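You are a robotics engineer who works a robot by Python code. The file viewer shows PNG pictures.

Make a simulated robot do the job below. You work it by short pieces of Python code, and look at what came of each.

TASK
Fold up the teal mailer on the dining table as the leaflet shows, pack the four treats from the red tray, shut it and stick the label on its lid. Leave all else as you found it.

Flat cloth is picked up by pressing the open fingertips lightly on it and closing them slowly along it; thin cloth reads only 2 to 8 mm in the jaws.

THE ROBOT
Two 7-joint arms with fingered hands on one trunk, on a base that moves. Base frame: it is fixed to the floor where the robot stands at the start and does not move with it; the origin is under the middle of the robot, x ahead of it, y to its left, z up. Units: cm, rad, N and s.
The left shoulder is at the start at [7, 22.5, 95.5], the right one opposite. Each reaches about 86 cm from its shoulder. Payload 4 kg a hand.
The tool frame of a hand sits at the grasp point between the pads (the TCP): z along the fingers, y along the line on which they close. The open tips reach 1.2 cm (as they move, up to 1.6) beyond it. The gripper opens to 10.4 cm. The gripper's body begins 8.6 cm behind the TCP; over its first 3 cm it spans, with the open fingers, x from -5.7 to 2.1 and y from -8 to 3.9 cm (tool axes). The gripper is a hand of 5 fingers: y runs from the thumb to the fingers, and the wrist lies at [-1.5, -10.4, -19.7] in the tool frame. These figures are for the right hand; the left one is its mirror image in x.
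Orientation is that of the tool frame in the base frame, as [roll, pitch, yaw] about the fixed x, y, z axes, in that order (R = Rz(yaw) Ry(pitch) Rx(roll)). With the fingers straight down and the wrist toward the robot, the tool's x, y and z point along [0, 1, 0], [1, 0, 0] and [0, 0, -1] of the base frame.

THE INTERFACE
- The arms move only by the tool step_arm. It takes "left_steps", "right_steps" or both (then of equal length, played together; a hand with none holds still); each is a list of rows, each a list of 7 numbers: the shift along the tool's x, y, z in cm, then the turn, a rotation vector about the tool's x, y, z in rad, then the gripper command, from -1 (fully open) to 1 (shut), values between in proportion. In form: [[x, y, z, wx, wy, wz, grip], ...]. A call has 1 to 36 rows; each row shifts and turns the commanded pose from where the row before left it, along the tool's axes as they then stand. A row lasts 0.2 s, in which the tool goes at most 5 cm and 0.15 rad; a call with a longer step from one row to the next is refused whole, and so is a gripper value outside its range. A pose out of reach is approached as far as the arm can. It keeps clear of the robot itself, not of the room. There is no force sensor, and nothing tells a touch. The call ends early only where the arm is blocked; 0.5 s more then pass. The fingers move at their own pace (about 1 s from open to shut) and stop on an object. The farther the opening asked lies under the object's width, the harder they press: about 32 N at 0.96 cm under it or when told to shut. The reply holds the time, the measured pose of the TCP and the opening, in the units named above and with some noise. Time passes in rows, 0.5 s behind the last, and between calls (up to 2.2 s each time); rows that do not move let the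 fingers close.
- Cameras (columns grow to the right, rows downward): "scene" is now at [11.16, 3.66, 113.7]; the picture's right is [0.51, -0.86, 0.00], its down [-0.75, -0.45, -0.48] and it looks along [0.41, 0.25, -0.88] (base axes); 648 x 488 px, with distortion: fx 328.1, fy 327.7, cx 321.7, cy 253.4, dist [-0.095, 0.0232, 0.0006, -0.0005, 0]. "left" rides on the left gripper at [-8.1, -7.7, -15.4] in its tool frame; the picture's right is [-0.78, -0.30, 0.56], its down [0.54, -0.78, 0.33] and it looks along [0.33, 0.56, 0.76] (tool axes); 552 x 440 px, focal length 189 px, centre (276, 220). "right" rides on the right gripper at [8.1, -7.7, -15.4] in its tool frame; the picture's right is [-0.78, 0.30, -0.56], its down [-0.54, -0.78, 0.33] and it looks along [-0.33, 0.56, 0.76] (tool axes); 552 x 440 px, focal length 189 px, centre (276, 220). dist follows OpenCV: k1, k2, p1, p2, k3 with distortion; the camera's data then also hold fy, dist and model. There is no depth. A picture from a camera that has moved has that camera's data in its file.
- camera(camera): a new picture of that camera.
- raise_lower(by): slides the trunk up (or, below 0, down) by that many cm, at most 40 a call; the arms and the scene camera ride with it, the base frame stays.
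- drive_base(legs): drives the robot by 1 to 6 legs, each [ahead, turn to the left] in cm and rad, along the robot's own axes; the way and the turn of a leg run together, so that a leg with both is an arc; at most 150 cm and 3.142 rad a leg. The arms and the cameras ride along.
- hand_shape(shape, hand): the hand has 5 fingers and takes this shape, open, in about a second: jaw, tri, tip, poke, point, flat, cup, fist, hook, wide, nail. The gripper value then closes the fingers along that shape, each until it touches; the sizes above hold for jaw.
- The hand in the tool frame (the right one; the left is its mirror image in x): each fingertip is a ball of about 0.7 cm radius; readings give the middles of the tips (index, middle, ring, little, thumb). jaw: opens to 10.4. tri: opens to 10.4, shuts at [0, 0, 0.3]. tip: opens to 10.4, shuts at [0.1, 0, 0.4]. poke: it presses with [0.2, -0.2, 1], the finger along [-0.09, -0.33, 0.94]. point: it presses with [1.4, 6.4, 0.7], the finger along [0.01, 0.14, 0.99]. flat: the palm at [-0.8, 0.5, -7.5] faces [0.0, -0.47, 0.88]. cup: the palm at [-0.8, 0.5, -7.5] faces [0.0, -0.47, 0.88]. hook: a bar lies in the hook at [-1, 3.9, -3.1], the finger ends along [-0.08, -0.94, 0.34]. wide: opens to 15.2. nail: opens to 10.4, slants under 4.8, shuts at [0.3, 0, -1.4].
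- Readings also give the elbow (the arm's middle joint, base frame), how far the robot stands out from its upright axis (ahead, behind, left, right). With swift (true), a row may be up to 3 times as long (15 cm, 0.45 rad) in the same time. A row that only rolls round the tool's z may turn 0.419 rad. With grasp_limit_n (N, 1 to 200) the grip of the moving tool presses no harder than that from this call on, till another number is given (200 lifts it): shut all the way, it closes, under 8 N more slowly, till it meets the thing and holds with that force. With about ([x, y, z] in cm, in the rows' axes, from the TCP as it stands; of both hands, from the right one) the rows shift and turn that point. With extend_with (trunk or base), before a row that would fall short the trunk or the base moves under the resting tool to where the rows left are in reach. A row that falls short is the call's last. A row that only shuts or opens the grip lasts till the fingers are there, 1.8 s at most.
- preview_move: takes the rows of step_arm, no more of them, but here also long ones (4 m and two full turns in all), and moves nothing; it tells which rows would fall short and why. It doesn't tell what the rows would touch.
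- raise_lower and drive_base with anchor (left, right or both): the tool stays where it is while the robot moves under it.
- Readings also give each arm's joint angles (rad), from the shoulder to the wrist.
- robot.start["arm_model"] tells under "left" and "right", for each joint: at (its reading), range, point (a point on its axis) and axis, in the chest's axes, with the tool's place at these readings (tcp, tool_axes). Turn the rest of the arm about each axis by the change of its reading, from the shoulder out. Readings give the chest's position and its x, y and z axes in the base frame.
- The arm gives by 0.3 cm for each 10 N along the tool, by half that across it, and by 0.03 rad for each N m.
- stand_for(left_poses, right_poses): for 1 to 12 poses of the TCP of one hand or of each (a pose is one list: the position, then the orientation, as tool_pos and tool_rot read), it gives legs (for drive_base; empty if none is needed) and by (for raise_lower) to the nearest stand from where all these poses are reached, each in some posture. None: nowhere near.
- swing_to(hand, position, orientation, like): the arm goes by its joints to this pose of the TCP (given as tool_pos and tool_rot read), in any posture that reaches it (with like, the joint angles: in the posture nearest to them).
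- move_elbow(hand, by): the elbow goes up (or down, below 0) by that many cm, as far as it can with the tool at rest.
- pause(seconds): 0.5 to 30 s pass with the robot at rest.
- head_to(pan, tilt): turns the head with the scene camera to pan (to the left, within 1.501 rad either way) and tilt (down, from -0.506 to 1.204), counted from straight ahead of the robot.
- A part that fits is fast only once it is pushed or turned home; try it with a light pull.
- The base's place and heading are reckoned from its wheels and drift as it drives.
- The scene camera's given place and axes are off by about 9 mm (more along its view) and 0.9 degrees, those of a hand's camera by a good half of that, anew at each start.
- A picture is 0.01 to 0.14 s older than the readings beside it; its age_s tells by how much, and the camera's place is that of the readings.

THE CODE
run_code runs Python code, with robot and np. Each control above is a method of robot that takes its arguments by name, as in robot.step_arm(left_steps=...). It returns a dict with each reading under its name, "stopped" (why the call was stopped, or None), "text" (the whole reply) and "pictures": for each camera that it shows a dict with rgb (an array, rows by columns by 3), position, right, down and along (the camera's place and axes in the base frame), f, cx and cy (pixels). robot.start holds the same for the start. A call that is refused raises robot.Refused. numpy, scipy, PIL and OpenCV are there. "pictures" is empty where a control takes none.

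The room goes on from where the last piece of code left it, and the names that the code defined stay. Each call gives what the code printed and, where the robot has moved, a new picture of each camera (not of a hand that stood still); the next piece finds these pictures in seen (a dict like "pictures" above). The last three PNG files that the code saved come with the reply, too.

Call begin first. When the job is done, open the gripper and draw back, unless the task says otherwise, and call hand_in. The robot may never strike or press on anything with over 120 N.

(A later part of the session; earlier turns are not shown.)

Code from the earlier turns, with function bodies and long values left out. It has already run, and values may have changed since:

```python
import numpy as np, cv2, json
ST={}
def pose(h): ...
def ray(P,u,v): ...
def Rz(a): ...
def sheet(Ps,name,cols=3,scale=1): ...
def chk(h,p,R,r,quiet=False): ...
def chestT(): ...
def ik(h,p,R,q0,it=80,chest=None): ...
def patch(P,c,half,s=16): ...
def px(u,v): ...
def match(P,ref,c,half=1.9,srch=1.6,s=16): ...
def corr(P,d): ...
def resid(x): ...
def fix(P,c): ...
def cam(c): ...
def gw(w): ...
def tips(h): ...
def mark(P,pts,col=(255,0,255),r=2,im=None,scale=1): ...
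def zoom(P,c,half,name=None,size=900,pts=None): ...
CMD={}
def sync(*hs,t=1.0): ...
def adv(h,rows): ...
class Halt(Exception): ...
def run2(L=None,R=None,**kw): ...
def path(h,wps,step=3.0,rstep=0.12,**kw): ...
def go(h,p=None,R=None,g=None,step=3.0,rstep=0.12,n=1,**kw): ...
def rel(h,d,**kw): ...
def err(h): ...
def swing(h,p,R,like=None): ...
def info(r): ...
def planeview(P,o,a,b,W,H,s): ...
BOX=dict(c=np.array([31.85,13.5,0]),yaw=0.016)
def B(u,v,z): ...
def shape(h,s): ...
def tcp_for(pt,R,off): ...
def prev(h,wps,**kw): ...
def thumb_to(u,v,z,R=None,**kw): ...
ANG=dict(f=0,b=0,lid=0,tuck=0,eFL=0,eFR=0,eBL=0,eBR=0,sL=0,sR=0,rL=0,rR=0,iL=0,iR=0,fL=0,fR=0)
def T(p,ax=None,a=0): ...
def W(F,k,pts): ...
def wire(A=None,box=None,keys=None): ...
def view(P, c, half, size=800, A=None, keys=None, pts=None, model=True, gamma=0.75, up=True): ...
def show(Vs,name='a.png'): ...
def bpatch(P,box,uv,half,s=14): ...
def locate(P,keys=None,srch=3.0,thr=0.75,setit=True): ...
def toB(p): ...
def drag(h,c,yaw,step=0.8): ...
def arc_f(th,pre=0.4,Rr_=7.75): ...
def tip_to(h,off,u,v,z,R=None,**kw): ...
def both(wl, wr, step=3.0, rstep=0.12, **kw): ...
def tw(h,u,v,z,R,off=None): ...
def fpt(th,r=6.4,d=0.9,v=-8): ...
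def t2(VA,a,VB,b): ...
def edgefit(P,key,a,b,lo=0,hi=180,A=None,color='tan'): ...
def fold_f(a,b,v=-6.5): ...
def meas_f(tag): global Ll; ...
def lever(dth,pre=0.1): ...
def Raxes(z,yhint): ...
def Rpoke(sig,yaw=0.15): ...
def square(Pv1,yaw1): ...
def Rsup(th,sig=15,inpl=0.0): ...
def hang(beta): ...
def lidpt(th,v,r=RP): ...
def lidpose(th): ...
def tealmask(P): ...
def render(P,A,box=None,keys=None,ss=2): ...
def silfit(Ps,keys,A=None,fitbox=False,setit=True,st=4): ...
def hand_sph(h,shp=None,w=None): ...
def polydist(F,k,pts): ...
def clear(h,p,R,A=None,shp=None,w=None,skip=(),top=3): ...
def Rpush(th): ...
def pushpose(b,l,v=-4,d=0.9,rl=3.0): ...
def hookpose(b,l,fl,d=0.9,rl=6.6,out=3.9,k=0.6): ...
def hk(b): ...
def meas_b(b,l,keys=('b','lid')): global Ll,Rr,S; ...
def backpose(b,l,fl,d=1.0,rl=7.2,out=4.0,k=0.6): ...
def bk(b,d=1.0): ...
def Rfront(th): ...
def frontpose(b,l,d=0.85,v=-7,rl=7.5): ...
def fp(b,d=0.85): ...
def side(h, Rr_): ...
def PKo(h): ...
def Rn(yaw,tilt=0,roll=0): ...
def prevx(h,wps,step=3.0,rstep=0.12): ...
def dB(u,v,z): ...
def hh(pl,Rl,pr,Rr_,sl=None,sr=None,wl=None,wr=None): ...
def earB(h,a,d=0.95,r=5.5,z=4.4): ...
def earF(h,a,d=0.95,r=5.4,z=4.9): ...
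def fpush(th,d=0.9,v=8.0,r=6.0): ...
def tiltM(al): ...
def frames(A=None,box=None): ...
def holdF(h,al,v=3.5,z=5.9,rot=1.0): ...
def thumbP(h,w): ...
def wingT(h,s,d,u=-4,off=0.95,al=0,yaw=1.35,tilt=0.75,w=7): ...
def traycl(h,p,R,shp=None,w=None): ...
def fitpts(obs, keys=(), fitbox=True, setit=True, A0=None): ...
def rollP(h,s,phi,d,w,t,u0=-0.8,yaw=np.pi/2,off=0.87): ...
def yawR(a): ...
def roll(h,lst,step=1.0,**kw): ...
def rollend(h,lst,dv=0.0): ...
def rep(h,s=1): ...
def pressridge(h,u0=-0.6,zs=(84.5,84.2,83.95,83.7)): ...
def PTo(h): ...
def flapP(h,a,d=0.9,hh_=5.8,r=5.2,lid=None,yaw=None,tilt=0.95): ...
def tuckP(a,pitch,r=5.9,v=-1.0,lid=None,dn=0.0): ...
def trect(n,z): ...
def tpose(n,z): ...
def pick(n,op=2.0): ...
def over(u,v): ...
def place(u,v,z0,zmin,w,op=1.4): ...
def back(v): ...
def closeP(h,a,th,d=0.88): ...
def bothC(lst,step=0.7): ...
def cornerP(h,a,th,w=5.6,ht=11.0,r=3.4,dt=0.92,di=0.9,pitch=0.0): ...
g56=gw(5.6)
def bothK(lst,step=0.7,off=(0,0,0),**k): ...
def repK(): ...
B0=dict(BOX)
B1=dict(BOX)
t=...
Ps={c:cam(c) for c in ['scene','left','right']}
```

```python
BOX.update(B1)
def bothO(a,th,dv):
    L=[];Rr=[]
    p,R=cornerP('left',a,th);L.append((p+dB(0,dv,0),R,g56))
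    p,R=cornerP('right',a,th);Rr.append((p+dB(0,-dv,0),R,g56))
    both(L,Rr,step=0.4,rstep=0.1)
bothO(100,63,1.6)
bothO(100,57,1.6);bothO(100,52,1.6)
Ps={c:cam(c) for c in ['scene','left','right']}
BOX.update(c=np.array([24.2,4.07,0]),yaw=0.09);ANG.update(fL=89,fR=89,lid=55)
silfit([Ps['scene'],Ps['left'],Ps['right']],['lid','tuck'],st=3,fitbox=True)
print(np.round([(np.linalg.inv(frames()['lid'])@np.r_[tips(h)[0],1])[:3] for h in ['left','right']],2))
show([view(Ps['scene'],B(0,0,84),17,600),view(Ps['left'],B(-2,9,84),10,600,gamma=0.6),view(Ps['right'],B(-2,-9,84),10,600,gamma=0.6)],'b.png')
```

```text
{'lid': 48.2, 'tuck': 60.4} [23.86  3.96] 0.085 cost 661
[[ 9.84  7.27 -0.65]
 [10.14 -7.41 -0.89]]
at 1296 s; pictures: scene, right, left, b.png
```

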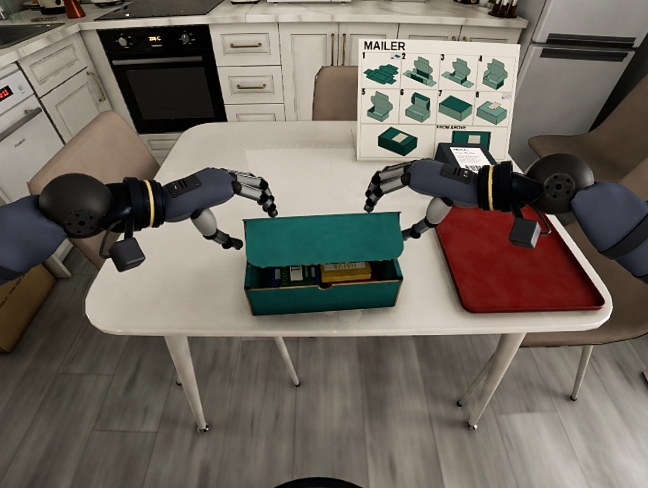

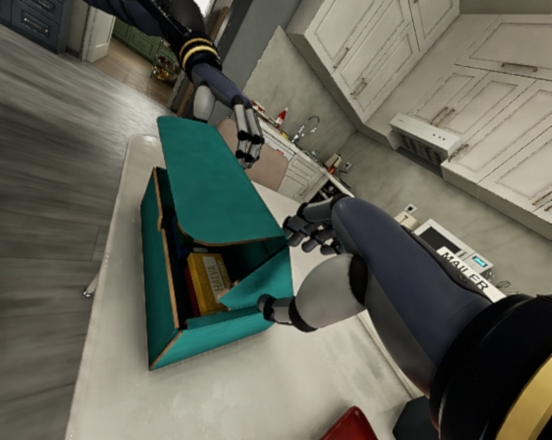

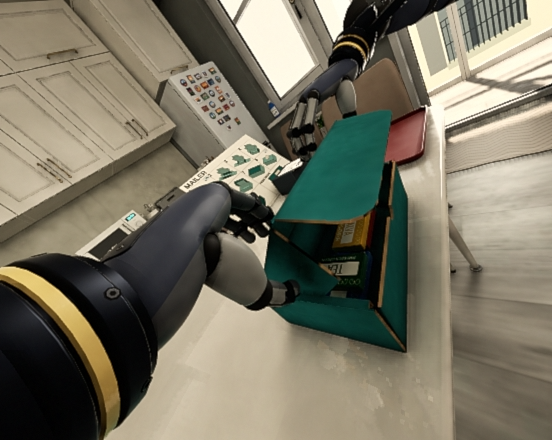

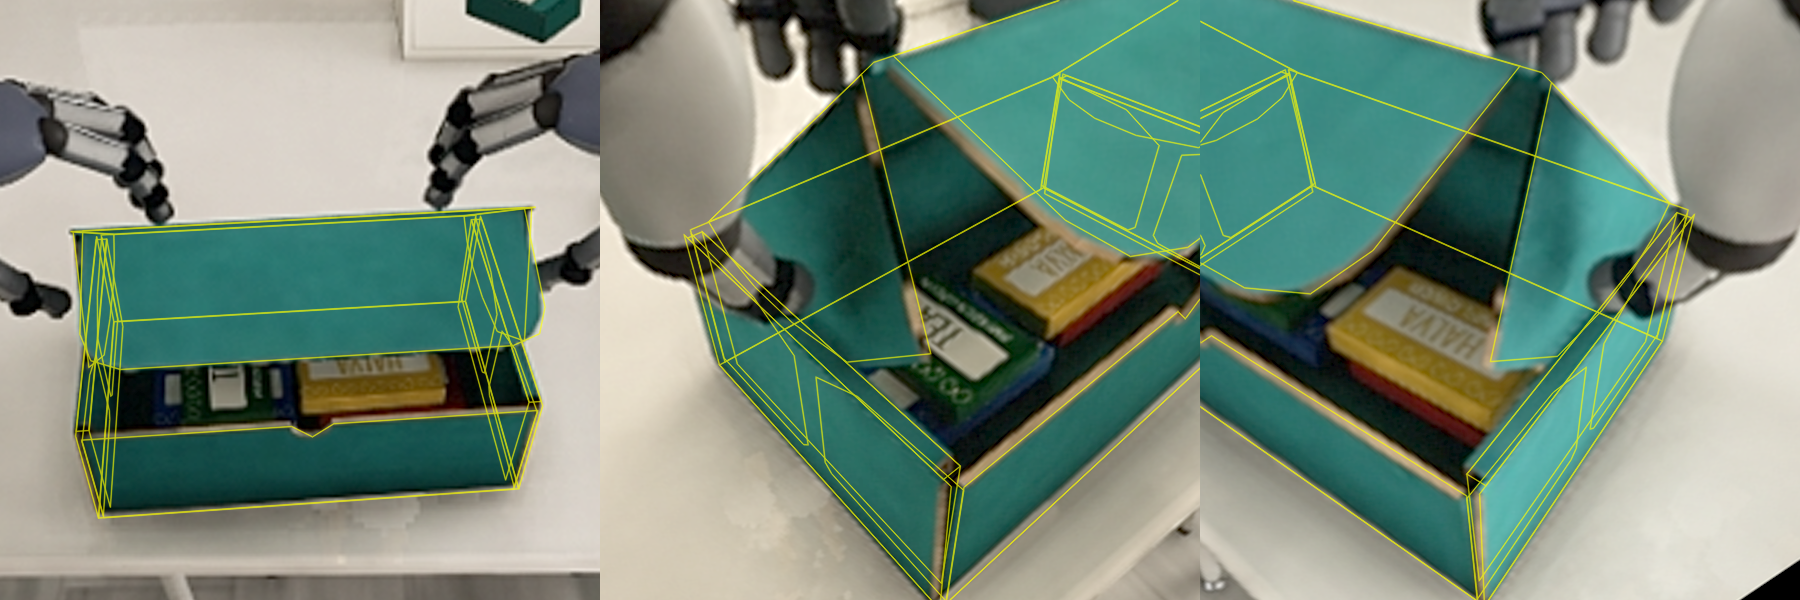

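```python
th_now=48.2
def lidmove(hs,th0,th1,n=3):
    out={}
    for h in hs:
        p,R=CMD[h];tip=p+R@np.array([0.6 if h=='right' else -0.6,3.5,0.35])
        loc=np.linalg.inv(frames({'lid':th0})['lid'])@np.r_[tip,1]
        out[h]=[(p+(frames({'lid':t})['lid']@loc)[:3]-tip,R) for t in np.linspace(th0,th1,n+1)[1:]]
    if len(hs)==2: both(out['left'],out['right'],step=0.5)
    else: path(hs[0],out[hs[0]],step=0.5)
lidmove(['left','right'],48.2,56);ANG['lid']=56
def tuckK(a,th,v=-3.0,hf=11.0,r=4.6,df=0.87,dt=0.9):
    F=frames({'lid':th,'tuck':a})
    pf=W(F,'lid',[(hf,v,-df)])[0];pt=W(F,'tuck',[(r,v,-dt)])[0]
    D=np.linalg.norm(pf-pt);y=(pf-pt)/D;x=dB(0,1,0);R=np.c_[x,y,np.cross(x,y)]
    return (pf+pt)/2-R[:,2]*0.33,R,D-1.4
q=[1.6,0.5,-1.5,2.1,0.6,-1.6,1.5]
for a,th,df,dt in [(60,56,2,2.5),(60,56,.87,.9),(85,57,.87,.9),(108,57,.87,.9),(108,70,.87,.9),(100,72,.87,2.5)]:
    p,R,w=tuckK(a,th,df=df,dt=dt);q,e=ik('right',p,R,q)
    print(a,th,np.round(toB(p),1),round(w,1),np.round(R[:,1],2),np.round(q,2),round(e,3),clear('right',p,R,{'lid':th,'tuck':a},'jaw',w,top=3,skip=(0,4,16)),hh(*pose('left'),p,R,'jaw','jaw',5.6,w))
ps=(B(9.1,0,80.6),side('left',Rn(1.54,0)))
print(np.round(ik('left',*ps,ST['left_joint angles'])[0],2),clear('left',*ps,None,'jaw',9,top=4),hh(*ps,*tuckK(108,57)[:2],'jaw','jaw',9,5))
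```

```text
60 56 [-5.1 -3.  91.5] 8.3 [ 0.99  0.09 -0.08] [ 1.65  0.49 -1.31  2.05  1.2  -1.73  1.39] 0.0 [(1.4, 'lid', 8), (3.6, 'tuck', 17), (4.3, 'fR', 12)] (8.5, 0, 0)
60 56 [-5.1 -3.  90.4] 6.9 [ 1.    0.09 -0.04] [ 1.63  0.5  -1.34  2.09  1.13 -1.71  1.42] 0.0 [(0.3, 'lid', 8), (2.1, 'tuck', 17), (3.6, 'fR', 12)] (8.5, 0, 0)
85 57 [-4.8 -3.  89.2] 6.1 [0.97 0.08 0.21] [ 1.61  0.52 -1.45  2.27  0.83 -1.7   1.56] 0.0 [(0.3, 'lid', 8), (2.0, 'tuck', 17), (3.5, 'fR', 12)] (8.5, 0, 0)
108 57 [-4.1 -3.  88.6] 5.1 [0.9  0.08 0.42] [ 1.59  0.52 -1.57  2.36  0.51 -1.73  1.66] 0.0 [(0.2, 'lid', 8), (1.8, 'tuck', 17), (3.3, 'fR', 12)] (8.5, 0, 0)
108 70 [-5.1 -3.  85.8] 5.1 [0.78 0.07 0.62] [ 1.5   0.48 -1.81  2.44  0.06 -1.84  1.78] 0.0 [(0.2, 'lid', 8), (1.5, 'f', 17), (1.8, 'tuck', 17)] (8.8, 0, 1)
100 72 [-6.2 -3.  85.6] 6.7 [0.88 0.08 0.47] [ 1.52  0.5  -1.68  2.44  0.33 -1.8   1.74] 0.0 [(0.2, 'lid', 8), (2.6, 'tuck', 12), (3.0, 'f', 17)] (8.7, 0, 1)
[ 1.4   0.35 -1.31  1.19  1.74 -1.18 -0.7 ] [(-0.0, 'b', 17), (0.1, 'lid', 17), (4.3, 'base', 0), (4.5, 'fL', 17)] (7.4, 31, 2)
at 1297 s; pictures: scene, right, left
```

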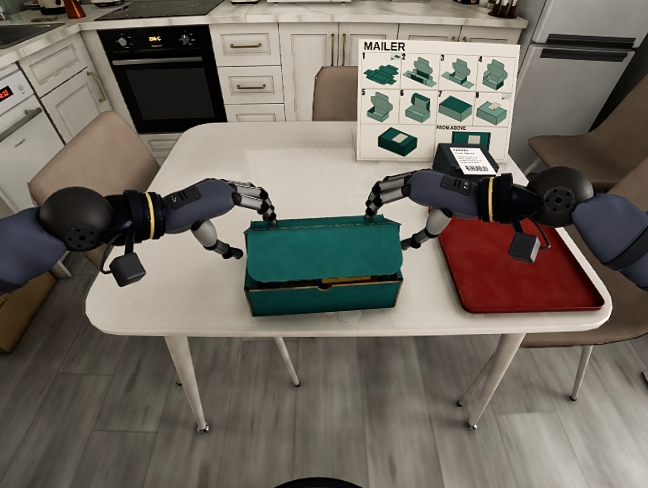

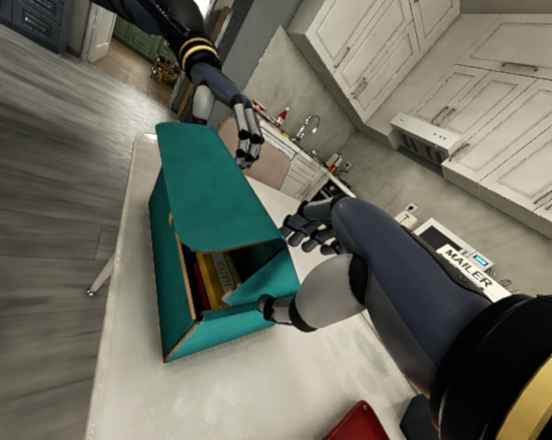

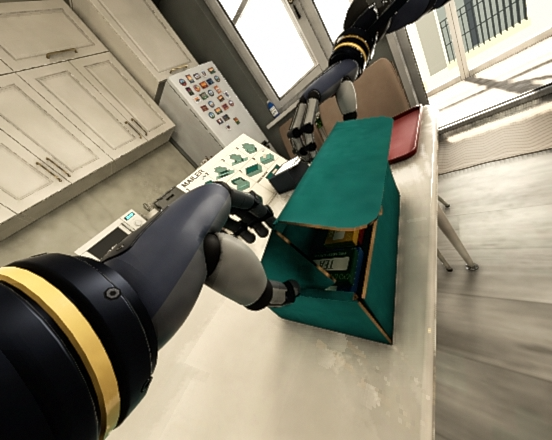

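```python
p,R=CMD['right']
go('right',p+dB(0.5,-1.0,1.5),R,step=0.6)
go('right',p+dB(0,-4,8),R,step=2)
KT=dict(hf=9.5,v=-3.3)
p,R,w=tuckK(60,56,df=1.5,dt=2.0,**KT);print(w)
go('right',p+np.array([0,0,8]),R,gw(w))
Ps={c:cam(c) for c in ['scene','left','right']}
silfit([Ps['scene'],Ps['left'],Ps['right']],['lid','tuck'],st=2,fitbox=True)
print(np.round((np.linalg.inv(frames()['lid'])@np.r_[tips('left')[0],1])[:3],2),ST['right_joint angles'])
show([view(Ps['scene'],B(0,0,84),17,600),view(Ps['left'],B(-2,9,84),10,600,gamma=0.6),view(Ps['right'],B(-4,0,85),14,600,gamma=0.6)],'b.png')
```

```text
9.13393133903401
{'lid': 54.4, 'tuck': 59.0} [23.77  3.99] 0.089 cost 888
[ 9.96  7.36 -0.62] [1.888, 0.459, -1.325, 1.85, 1.47, -1.73, 1.281]
at 1302 s; pictures: scene, right, b.png
```

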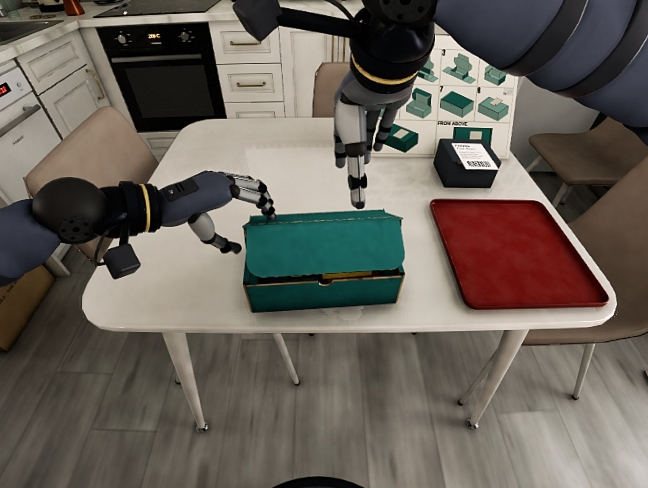

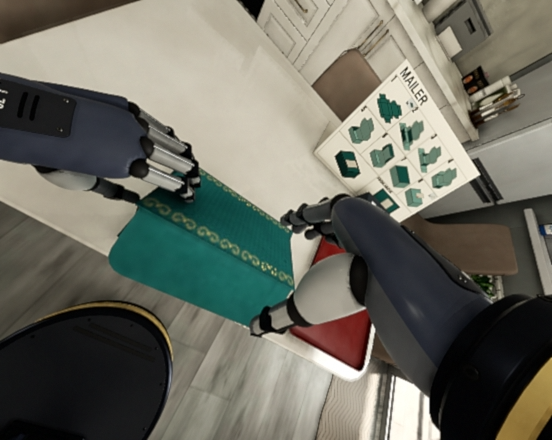

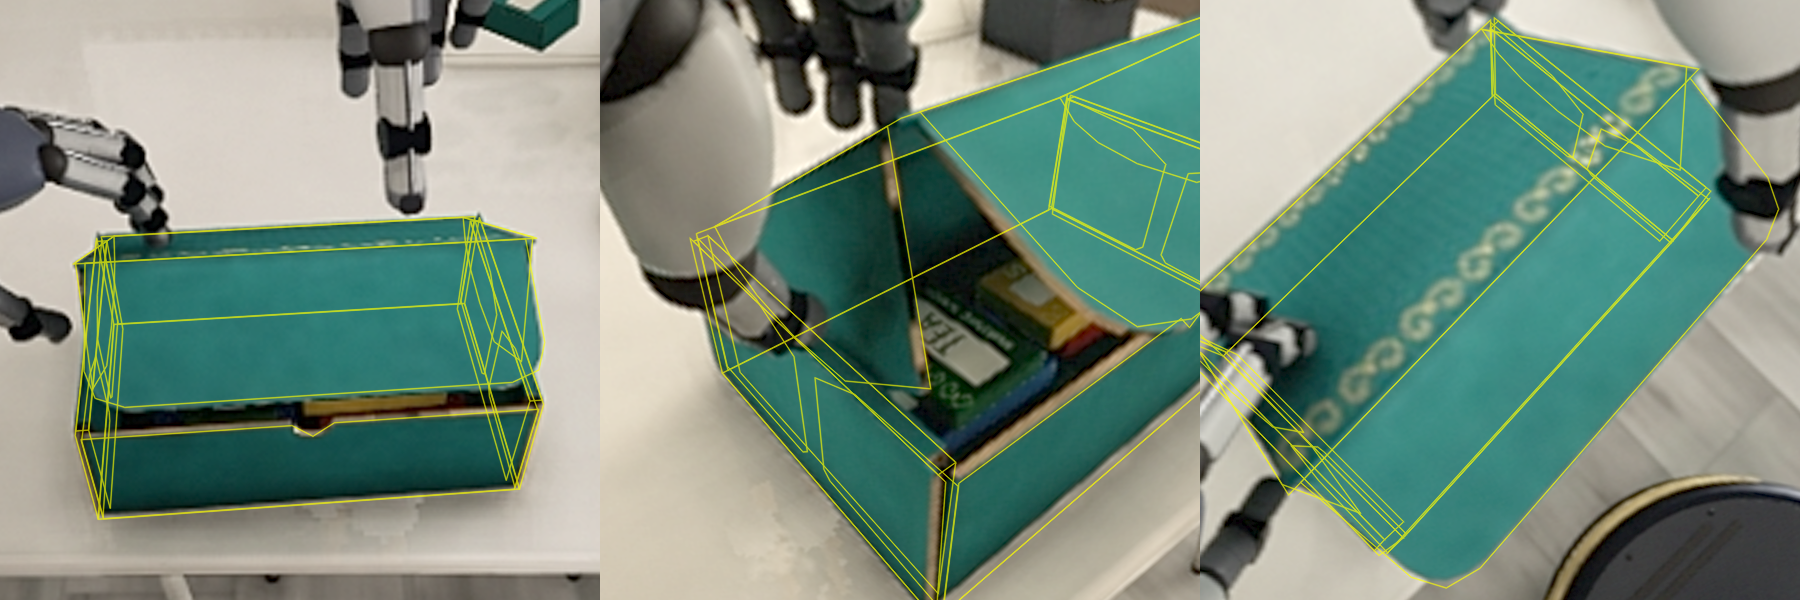

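```python
p,R,w=tuckK(59,54.5,df=1.5,dt=2.0,**KT);go('right',p,R,gw(w),step=1.5)
p,R,w2=tuckK(59,56,df=0.85,dt=2.2,**KT);print(w,w2);go('right',p,R,gw(w2) if abs(w2-w)>0.3 else None,step=0.4,n=3)
p,R=CMD['left']
go('left',p+dB(0.6,1.0,1.6),R,step=0.6)
go('left',p+dB(3,4,7),R,step=2)
Rs=side('left',Rn(1.54,0))
go('left',B(11,1,90),Rs,gw(9))
print(hh(*pose('left'),*pose('right'),'jaw','jaw',9,9))
go('left',B(11,-1.5,80.8),Rs,gw(9),step=2)
Ps={c:cam(c) for c in ['scene','left','right']}
silfit([Ps['left'],Ps['right']],['lid','tuck'],st=2,fitbox=True)
print(np.round([(np.linalg.inv(frames()['lid'])@np.r_[t,1])[:3] for t in tips('right')],2),ST['left_joint angles'])
show([view(Ps['scene'],B(0,0,84),17,600),view(Ps['left'],B(3,0,83),14,600,gamma=0.6),view(Ps['right'],B(-4,2,85),12,600,gamma=0.6)],'b.png')
```

```text
9.150700806397838 9.018909787437781
(7.1, 31, 31)
{'lid': 55.2, 'tuck': 66.1} [23.15  3.82] 0.001 cost 5591
[[ 8.88 -2.56 -1.44]
 [ 8.68 -4.17 -1.53]
 [ 8.78 -5.82 -1.84]
 [ 9.39 -7.38 -3.58]
 [18.64 -4.05  2.38]] [1.415, 0.265, -1.258, 1.054, 1.728, -1.232, -0.74]
at 1311 s; pictures: scene, right, left, b.png
```

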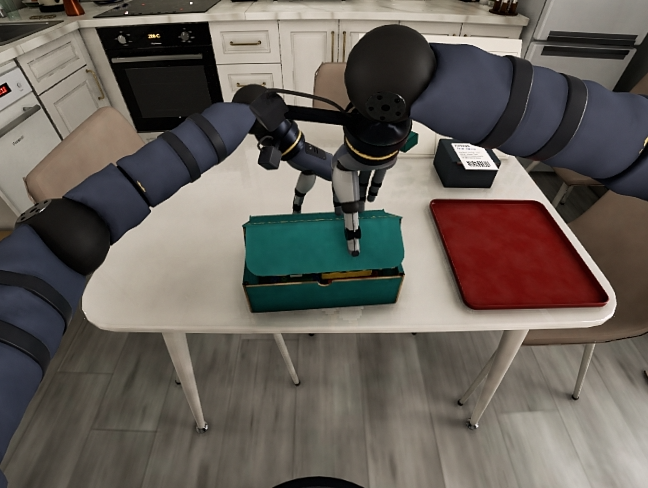

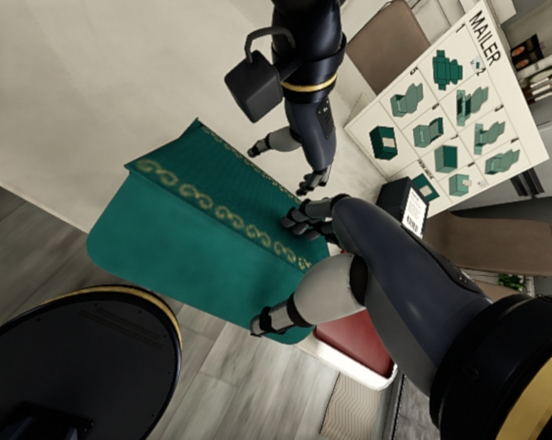

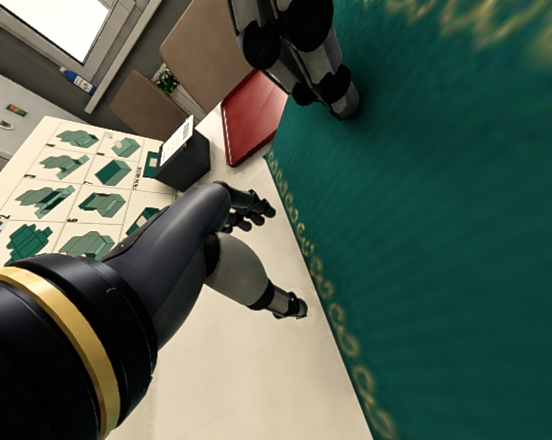

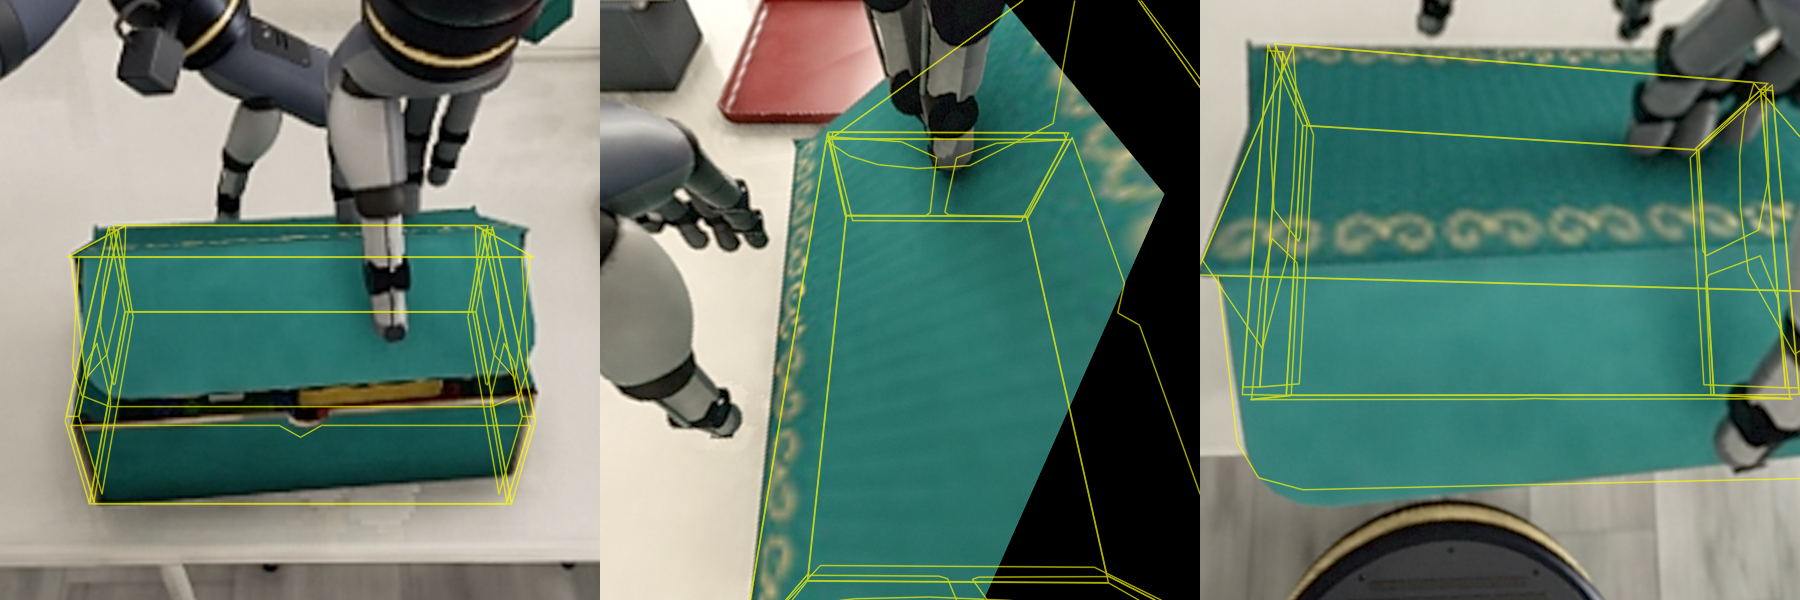

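```python
BOX.update(c=np.array([23.85,3.99,0]),yaw=0.089);ANG.update(lid=55,tuck=59)
go('left',B(9.2,-1.5,80.7),Rs,step=0.6)
print(np.round(err('left'),2),np.round([toB(t) for t in tips('left')],1)[[0,4]].tolist())
def repT():
    F=frames();t=tips('right')
    print(np.round(err('right')[:3],2),ST['right_gripper_width'],'idx',np.round(toB(t[0]),2),'thumb',np.round(toB(t[4]),2),'L',np.round(err('left')[:3],2))
for a,th in [(62,56),(73,56),(84,56),(95,56),(106,56)]:
    p,R,w=tuckK(a,th,**KT);go('right',p,R,gw(w),step=0.4,rstep=0.04,n=3);print(a,round(w,2),end=' ');repT()
ANG.update(tuck=100,lid=55)
Ps={c:cam(c) for c in ['scene','left','right']}
show([view(Ps['scene'],B(-3,0,84),15,900),view(Ps['right'],B(-6,4,85),10,900,gamma=0.6)],'b.png')
```

```text
[ 0.03 -0.02 -0.06 -0.12 -0.25  0.06] [[8.8, -6.7, 80.3], [9.1, 3.9, 80.3]]
62 8.18 [ 0.03 -0.09  0.19] 8.12 idx [ 0.32 -2.71 89.19] thumb [-9.36 -3.47 90.28] L [ 0.01 -0.04 -0.05]
73 7.79 [-0.02 -0.02  0.13] 7.53 idx [ 0.11 -2.71 89.07] thumb [-8.54 -3.32 89.31] L [ 0.   -0.04 -0.04]
84 7.31 [ 0.04 -0.03  0.11] 6.99 idx [ 0.16 -2.77 89.  ] thumb [-8.35 -3.36 88.6 ] L [ 0.   -0.04 -0.04]
95 6.76 [-0.06  0.02  0.08] 6.98 idx [ 0.3  -2.67 89.03] thumb [-8.09 -3.3  87.89] L [ 0.   -0.03 -0.03]
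106 6.13 [-0.14 -0.16  0.12] 5.86 idx [-0.06 -2.83 89.03] thumb [-7.28 -3.48 87.42] L [ 0.02 -0.03 -0.02]
at 1317 s; pictures: scene, right, left, b.png
```

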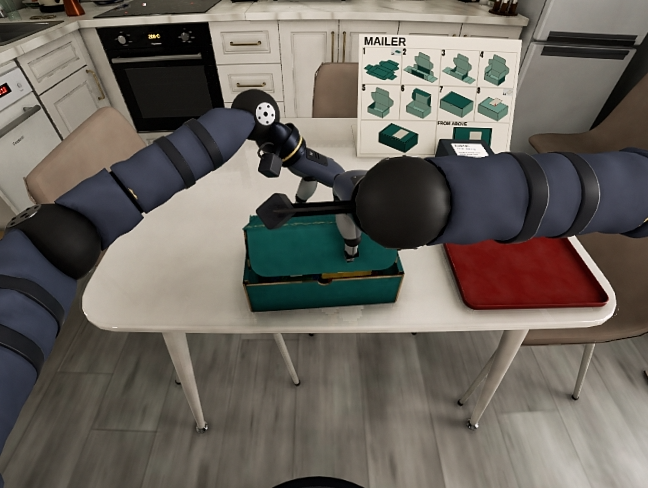

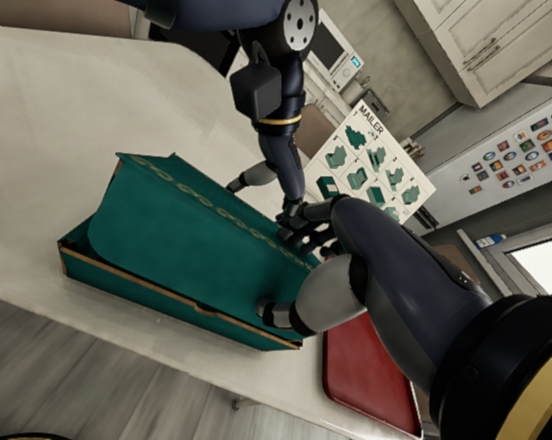

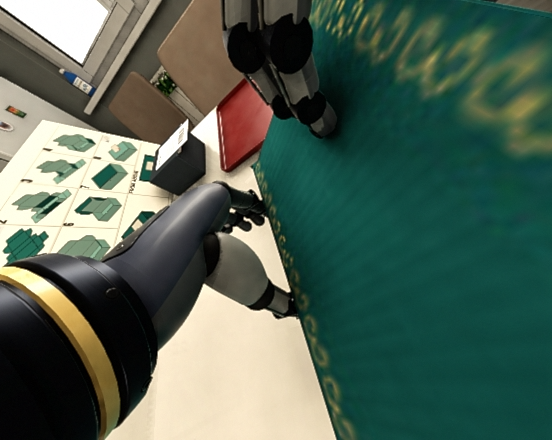

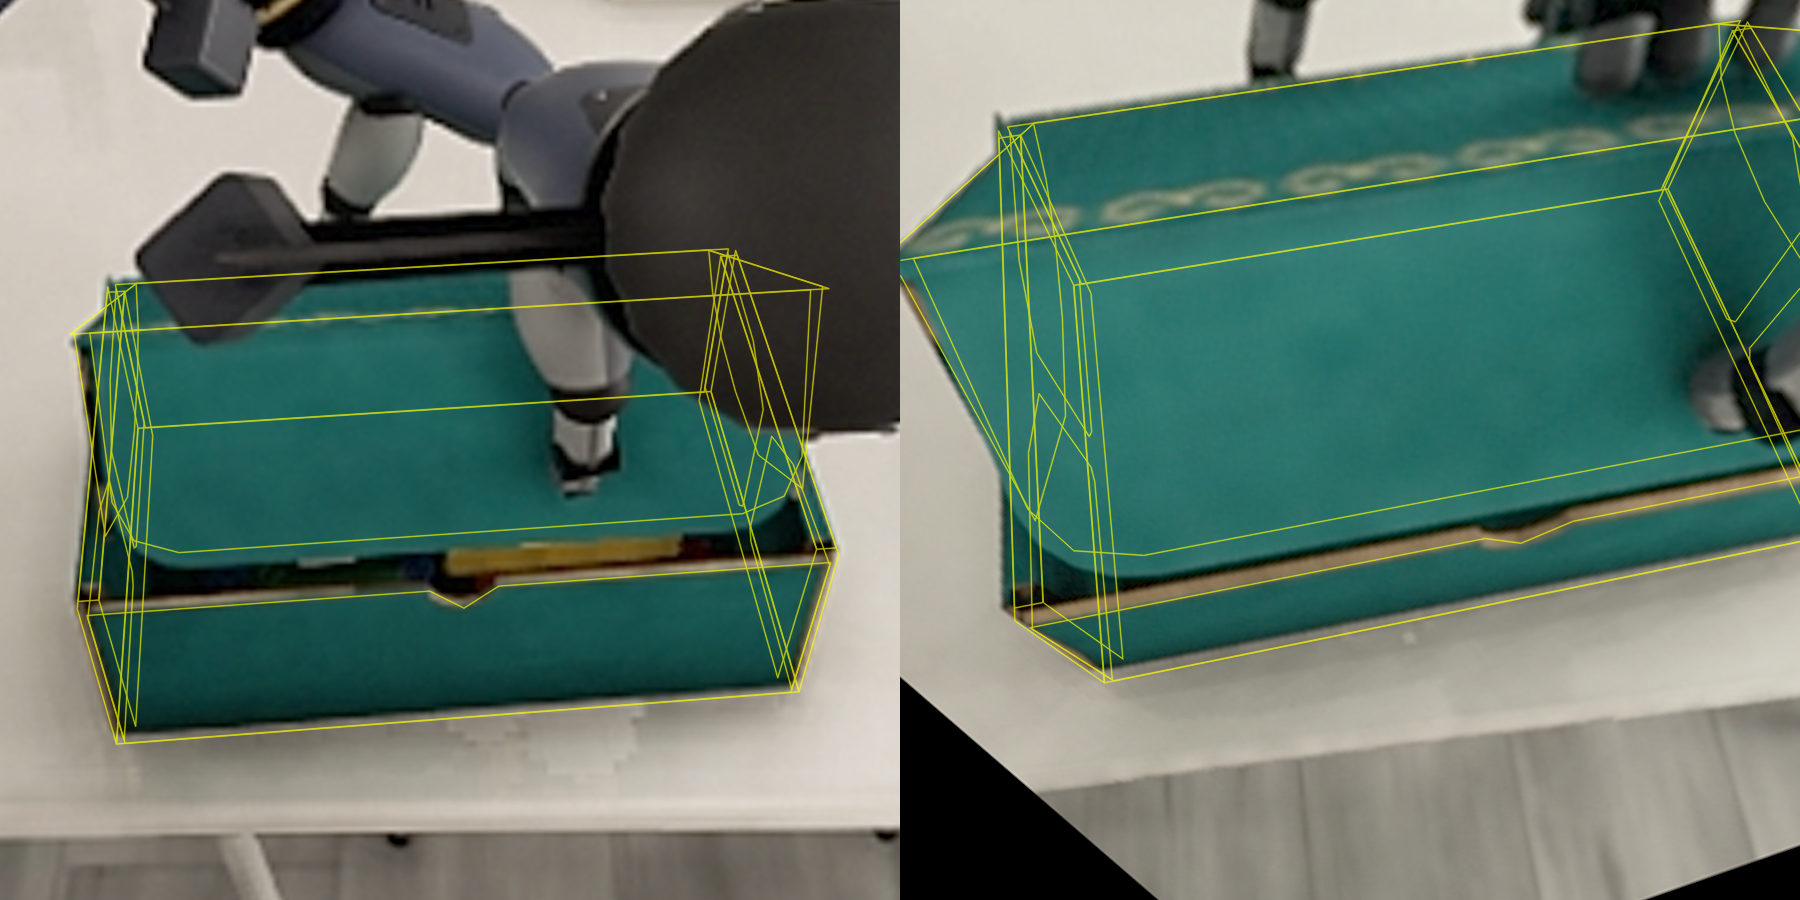

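```python
Va=view(Ps['scene'],B(-3,0,84),15,900,model=False);Vb=view(Ps['right'],B(-6,4,85),10,900,model=False)
def tri2(o):
    A=[];b=[]
    for V,u,v in o:
        c=toB(V['position']);d=Rz(-BOX['yaw'])@ray(V,u,v);n=np.array([-d[2],d[0]]);n/=np.linalg.norm(n);A.append(n);b.append(n@c[[0,2]])
    return np.linalg.lstsq(np.array(A),np.array(b),rcond=None)[0]
for nm,o in [('tuck edge',[(Va,300,559),(Vb,400,551)]),('wall top mid',[(Va,300,596),(Vb,400,564)]),('wall foot',[(Va,300,720),(Vb,400,628)]),('tuck hinge',[(Va,400,322),(Vb,400,197)])]:
    x=tri2(o);print(nm,np.round(x,2),'radius',round(np.hypot(x[0]-7.75,x[1]-83),2))
print(toB(Ps['right']['position']))
show([view(Ps['right'],B(-7,7,84),5,900,gamma=0.6,model=False),view(Ps['scene'],B(-7,7,84),6,900,gamma=0.6,model=False)],'a.png')
```

```text
tuck edge [-8.13 85.1 ] radius 16.02
wall top mid [-7.59 82.59] radius 15.34
wall foot [-7.2  74.99] radius 16.96
tuck hinge [-3.02 89.88] radius 12.78
[-13.93   5.62 101.94]
at 1317 s; pictures: a.png
```

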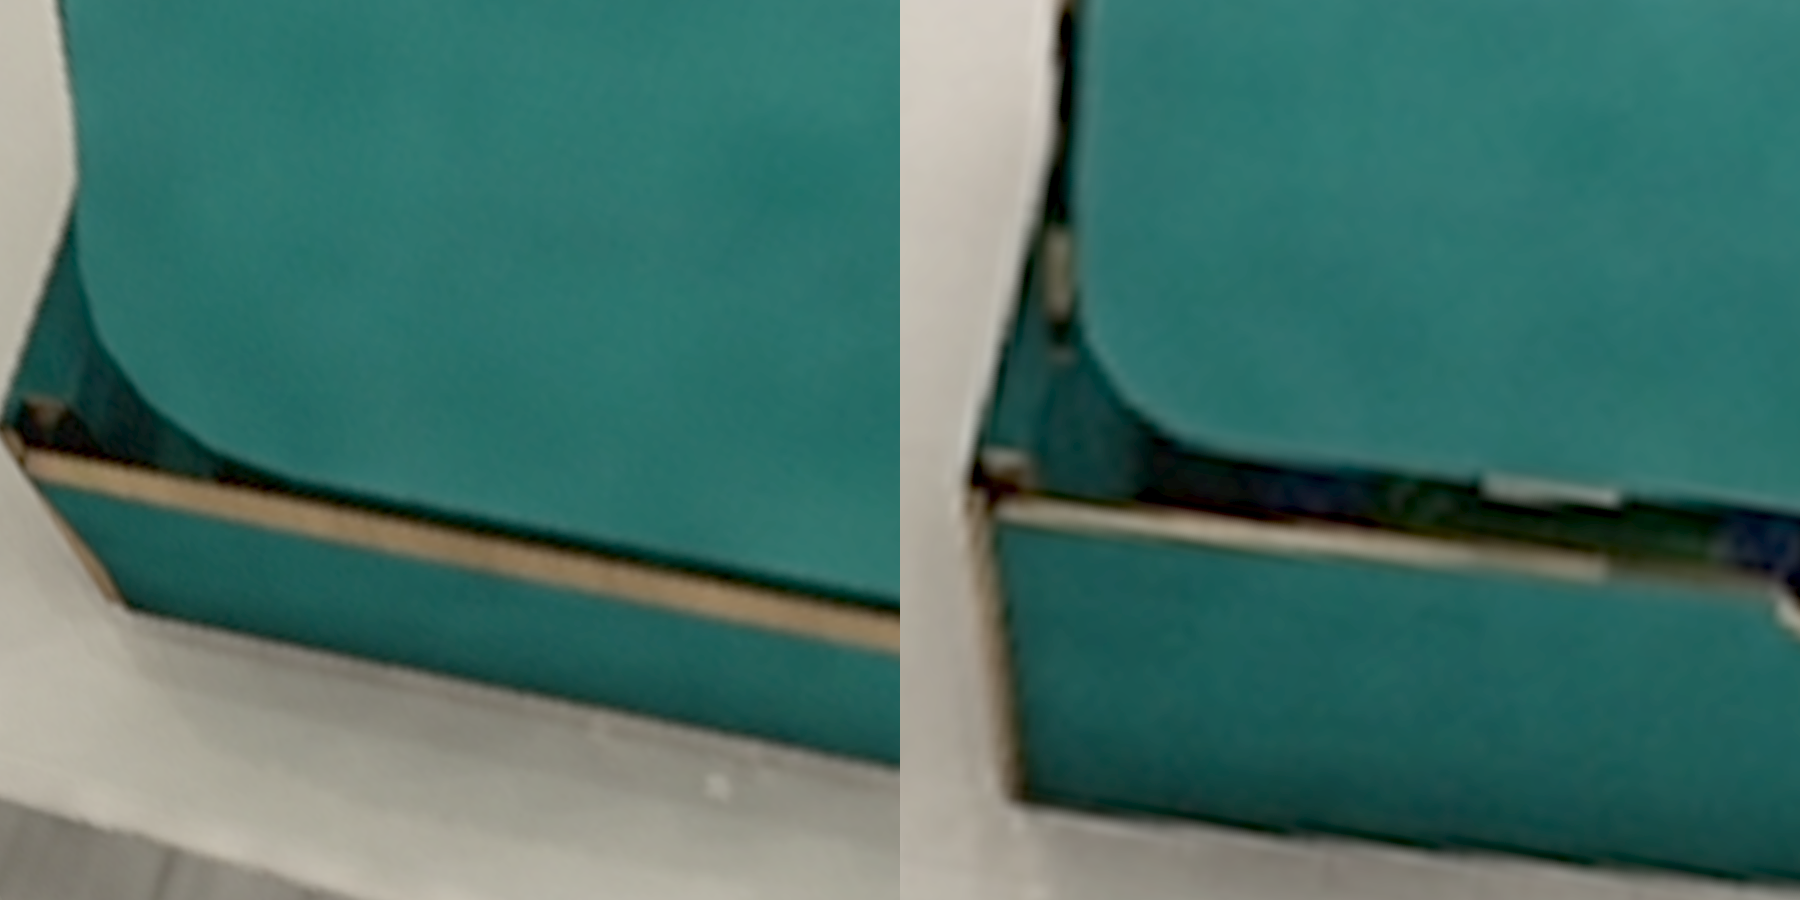

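```python
for a,th in [(112,56.5),(117,58)]:
    p,R,w=tuckK(a,th,**KT);go('right',p,R,gw(w),step=0.4,rstep=0.04,n=3);print(a,round(w,2),end=' ');repT()
Ps={c:cam(c) for c in ['scene','left','right']}
Va=view(Ps['scene'],B(-7.5,5,83.5),5,900,model=False,gamma=0.6);Vb=view(Ps['right'],B(-7.5,5,83.5),5,900,model=False,gamma=0.6)
show([Va,Vb],'a.png');print(ST['right_joint angles'])
for V in (Va,Vb):
    col=V['rgb'][:,440:460].mean(1);print([(i,col[i].astype(int).tolist()) for i in range(330,620,12)])
```

```text
112 5.76 [-0.09 -0.07  0.15] 6.03 idx [ 0.22 -2.71 89.08] thumb [-6.99 -3.4  87.06] L [ 0.03 -0.03 -0.02]
117 5.43 [-0.09 -0.21  0.14] 5.49 idx [-0.19 -2.96 88.82] thumb [-6.58 -3.51 86.56] L [ 0.05 -0.01 -0.03]
[1.684, 0.536, -1.597, 2.293, 0.677, -1.627, 1.655]
[(330, [35, 100, 95]), (342, [34, 97, 92]), (354, [43, 92, 86]), (366, [90, 112, 104]), (378, [121, 128, 119]), (390, [120, 122, 111]), (402, [118, 119, 108]), (414, [90, 92, 82]), (426, [12, 19, 7]), (438, [0, 13, 0]), (450, [16, 32, 15]), (462, [16, 34, 8]), (474, [32, 32, 0]), (486, [119, 110, 83]), (498, [161, 155, 134]), (510, [116, 124, 107]), (522, [48, 88, 77]), (534, [40, 97, 91]), (546, [35, 99, 93]), (558, [32, 98, 93]), (570, [32, 96, 92]), (582, [31, 95, 91]), (594, [31, 95, 91]), (606, [31, 95, 91]), (618, [31, 96, 92])]
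[(330, [31, 99, 92]), (342, [31, 98, 92]), (354, [39, 99, 93]), (366, [13, 65, 60]), (378, [2, 29, 39]), (390, [11, 24, 43]), (402, [11, 21, 36]), (414, [0, 10, 17]), (426, [10, 13, 13]), (438, [11, 21, 21]), (450, [6, 16, 15]), (462, [11, 12, 10]), (474, [70, 55, 27]), (486, [166, 144, 109]), (498, [164, 144, 110]), (510, [90, 104, 87]), (522, [39, 99, 92]), (534, [35, 99, 93]), (546, [35, 99, 93]), (558, [34, 99, 93]), (570, [32, 98, 92]), (582, [33, 98, 92]), (594, [31, 95, 89]), (606, [30, 92, 86]), (618, [30, 90, 83])]
at 1319 s; pictures: scene, right, a.png
```

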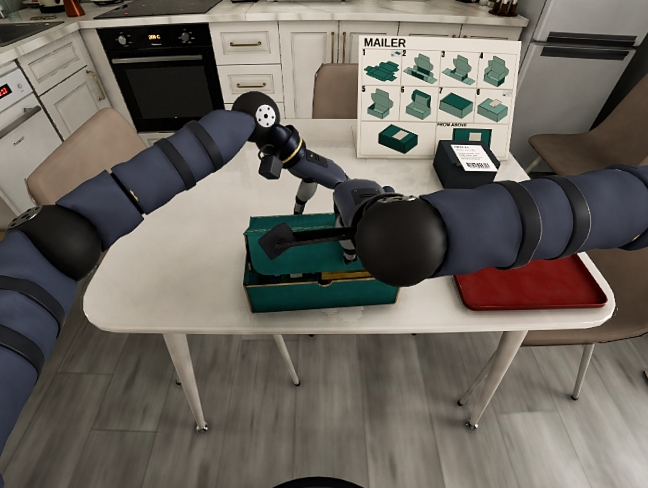

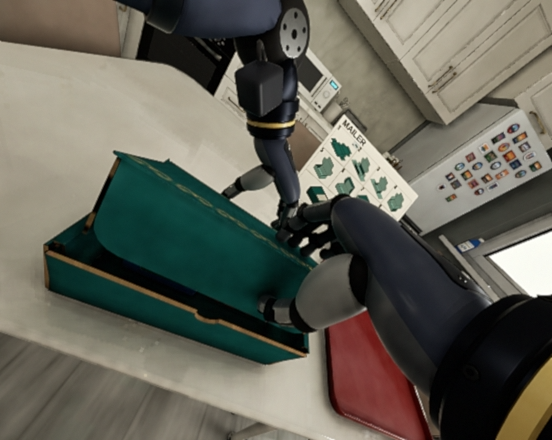

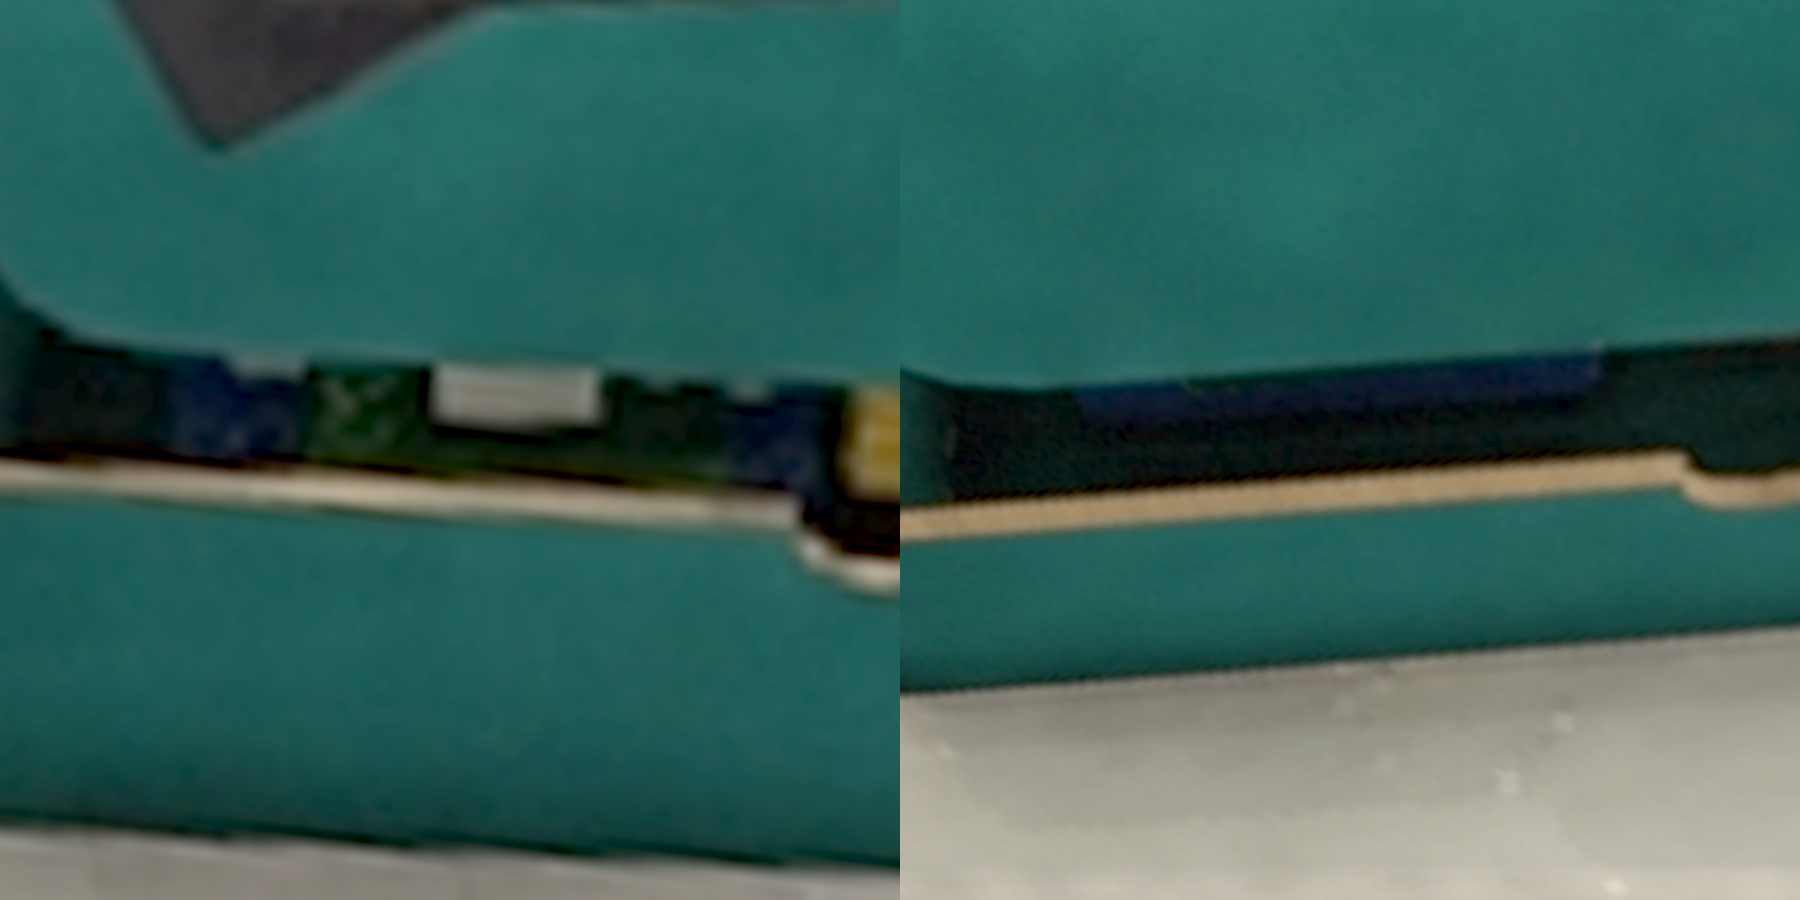

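```python
e=tri2([(Va,450,361),(Vb,450,364)]);wl=tri2([(Va,450,497),(Vb,450,492)])
hg=np.array([8.0,83]);re,rw=np.linalg.norm(e-hg),np.linalg.norm(wl-hg)-0.15
print(e,wl,re,rw)
assert re<rw-0.1
for a,th in [(116.5,61),(116,64),(116,67),(115,70)]:
    p,R,w=tuckK(a,th,**KT);go('right',p,R,None,step=0.4,rstep=0.04,n=2);print(a,th,end=' ');repT()
    if np.linalg.norm(err('right')[:3])>0.8: break
Ps={c:cam(c) for c in ['scene','left','right']}
print(ST['right_joint angles'])
show([view(Ps['scene'],B(-5,2,83.5),13,900,model=False,gamma=0.6),view(Ps['right'],B(-7.5,5,83.5),8,900,model=False,gamma=0.6)],'a.png')
```

```text
[-6.78 84.18] [-7.82 83.06] 14.827309578017255 15.669443872131954
116.5 61 [-0.09  0.02  0.08] 5.53 idx [-0.47 -2.74 88.36] thumb [-6.86 -3.29 85.73] L [ 0.   -0.1  -0.03]
116 64 [-0.18 -0.1   0.17] 5.4 idx [-0.85 -2.85 88.  ] thumb [-7.1  -3.4  85.08] L [-0.07  0.04  0.04]
116 67 [-0.11  0.16  0.05] 5.47 idx [-1.   -2.59 87.45] thumb [-7.05 -3.23 84.24] L [-0.07  0.01  0.06]
115 70 [-0.1   0.04  0.25] 5.43 idx [-1.26 -2.71 87.18] thumb [-7.18 -3.27 83.61] L [-0.07 -0.01  0.06]
[1.607, 0.515, -1.763, 2.398, 0.305, -1.719, 1.791]
at 1323 s; pictures: scene, right, a.png
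```

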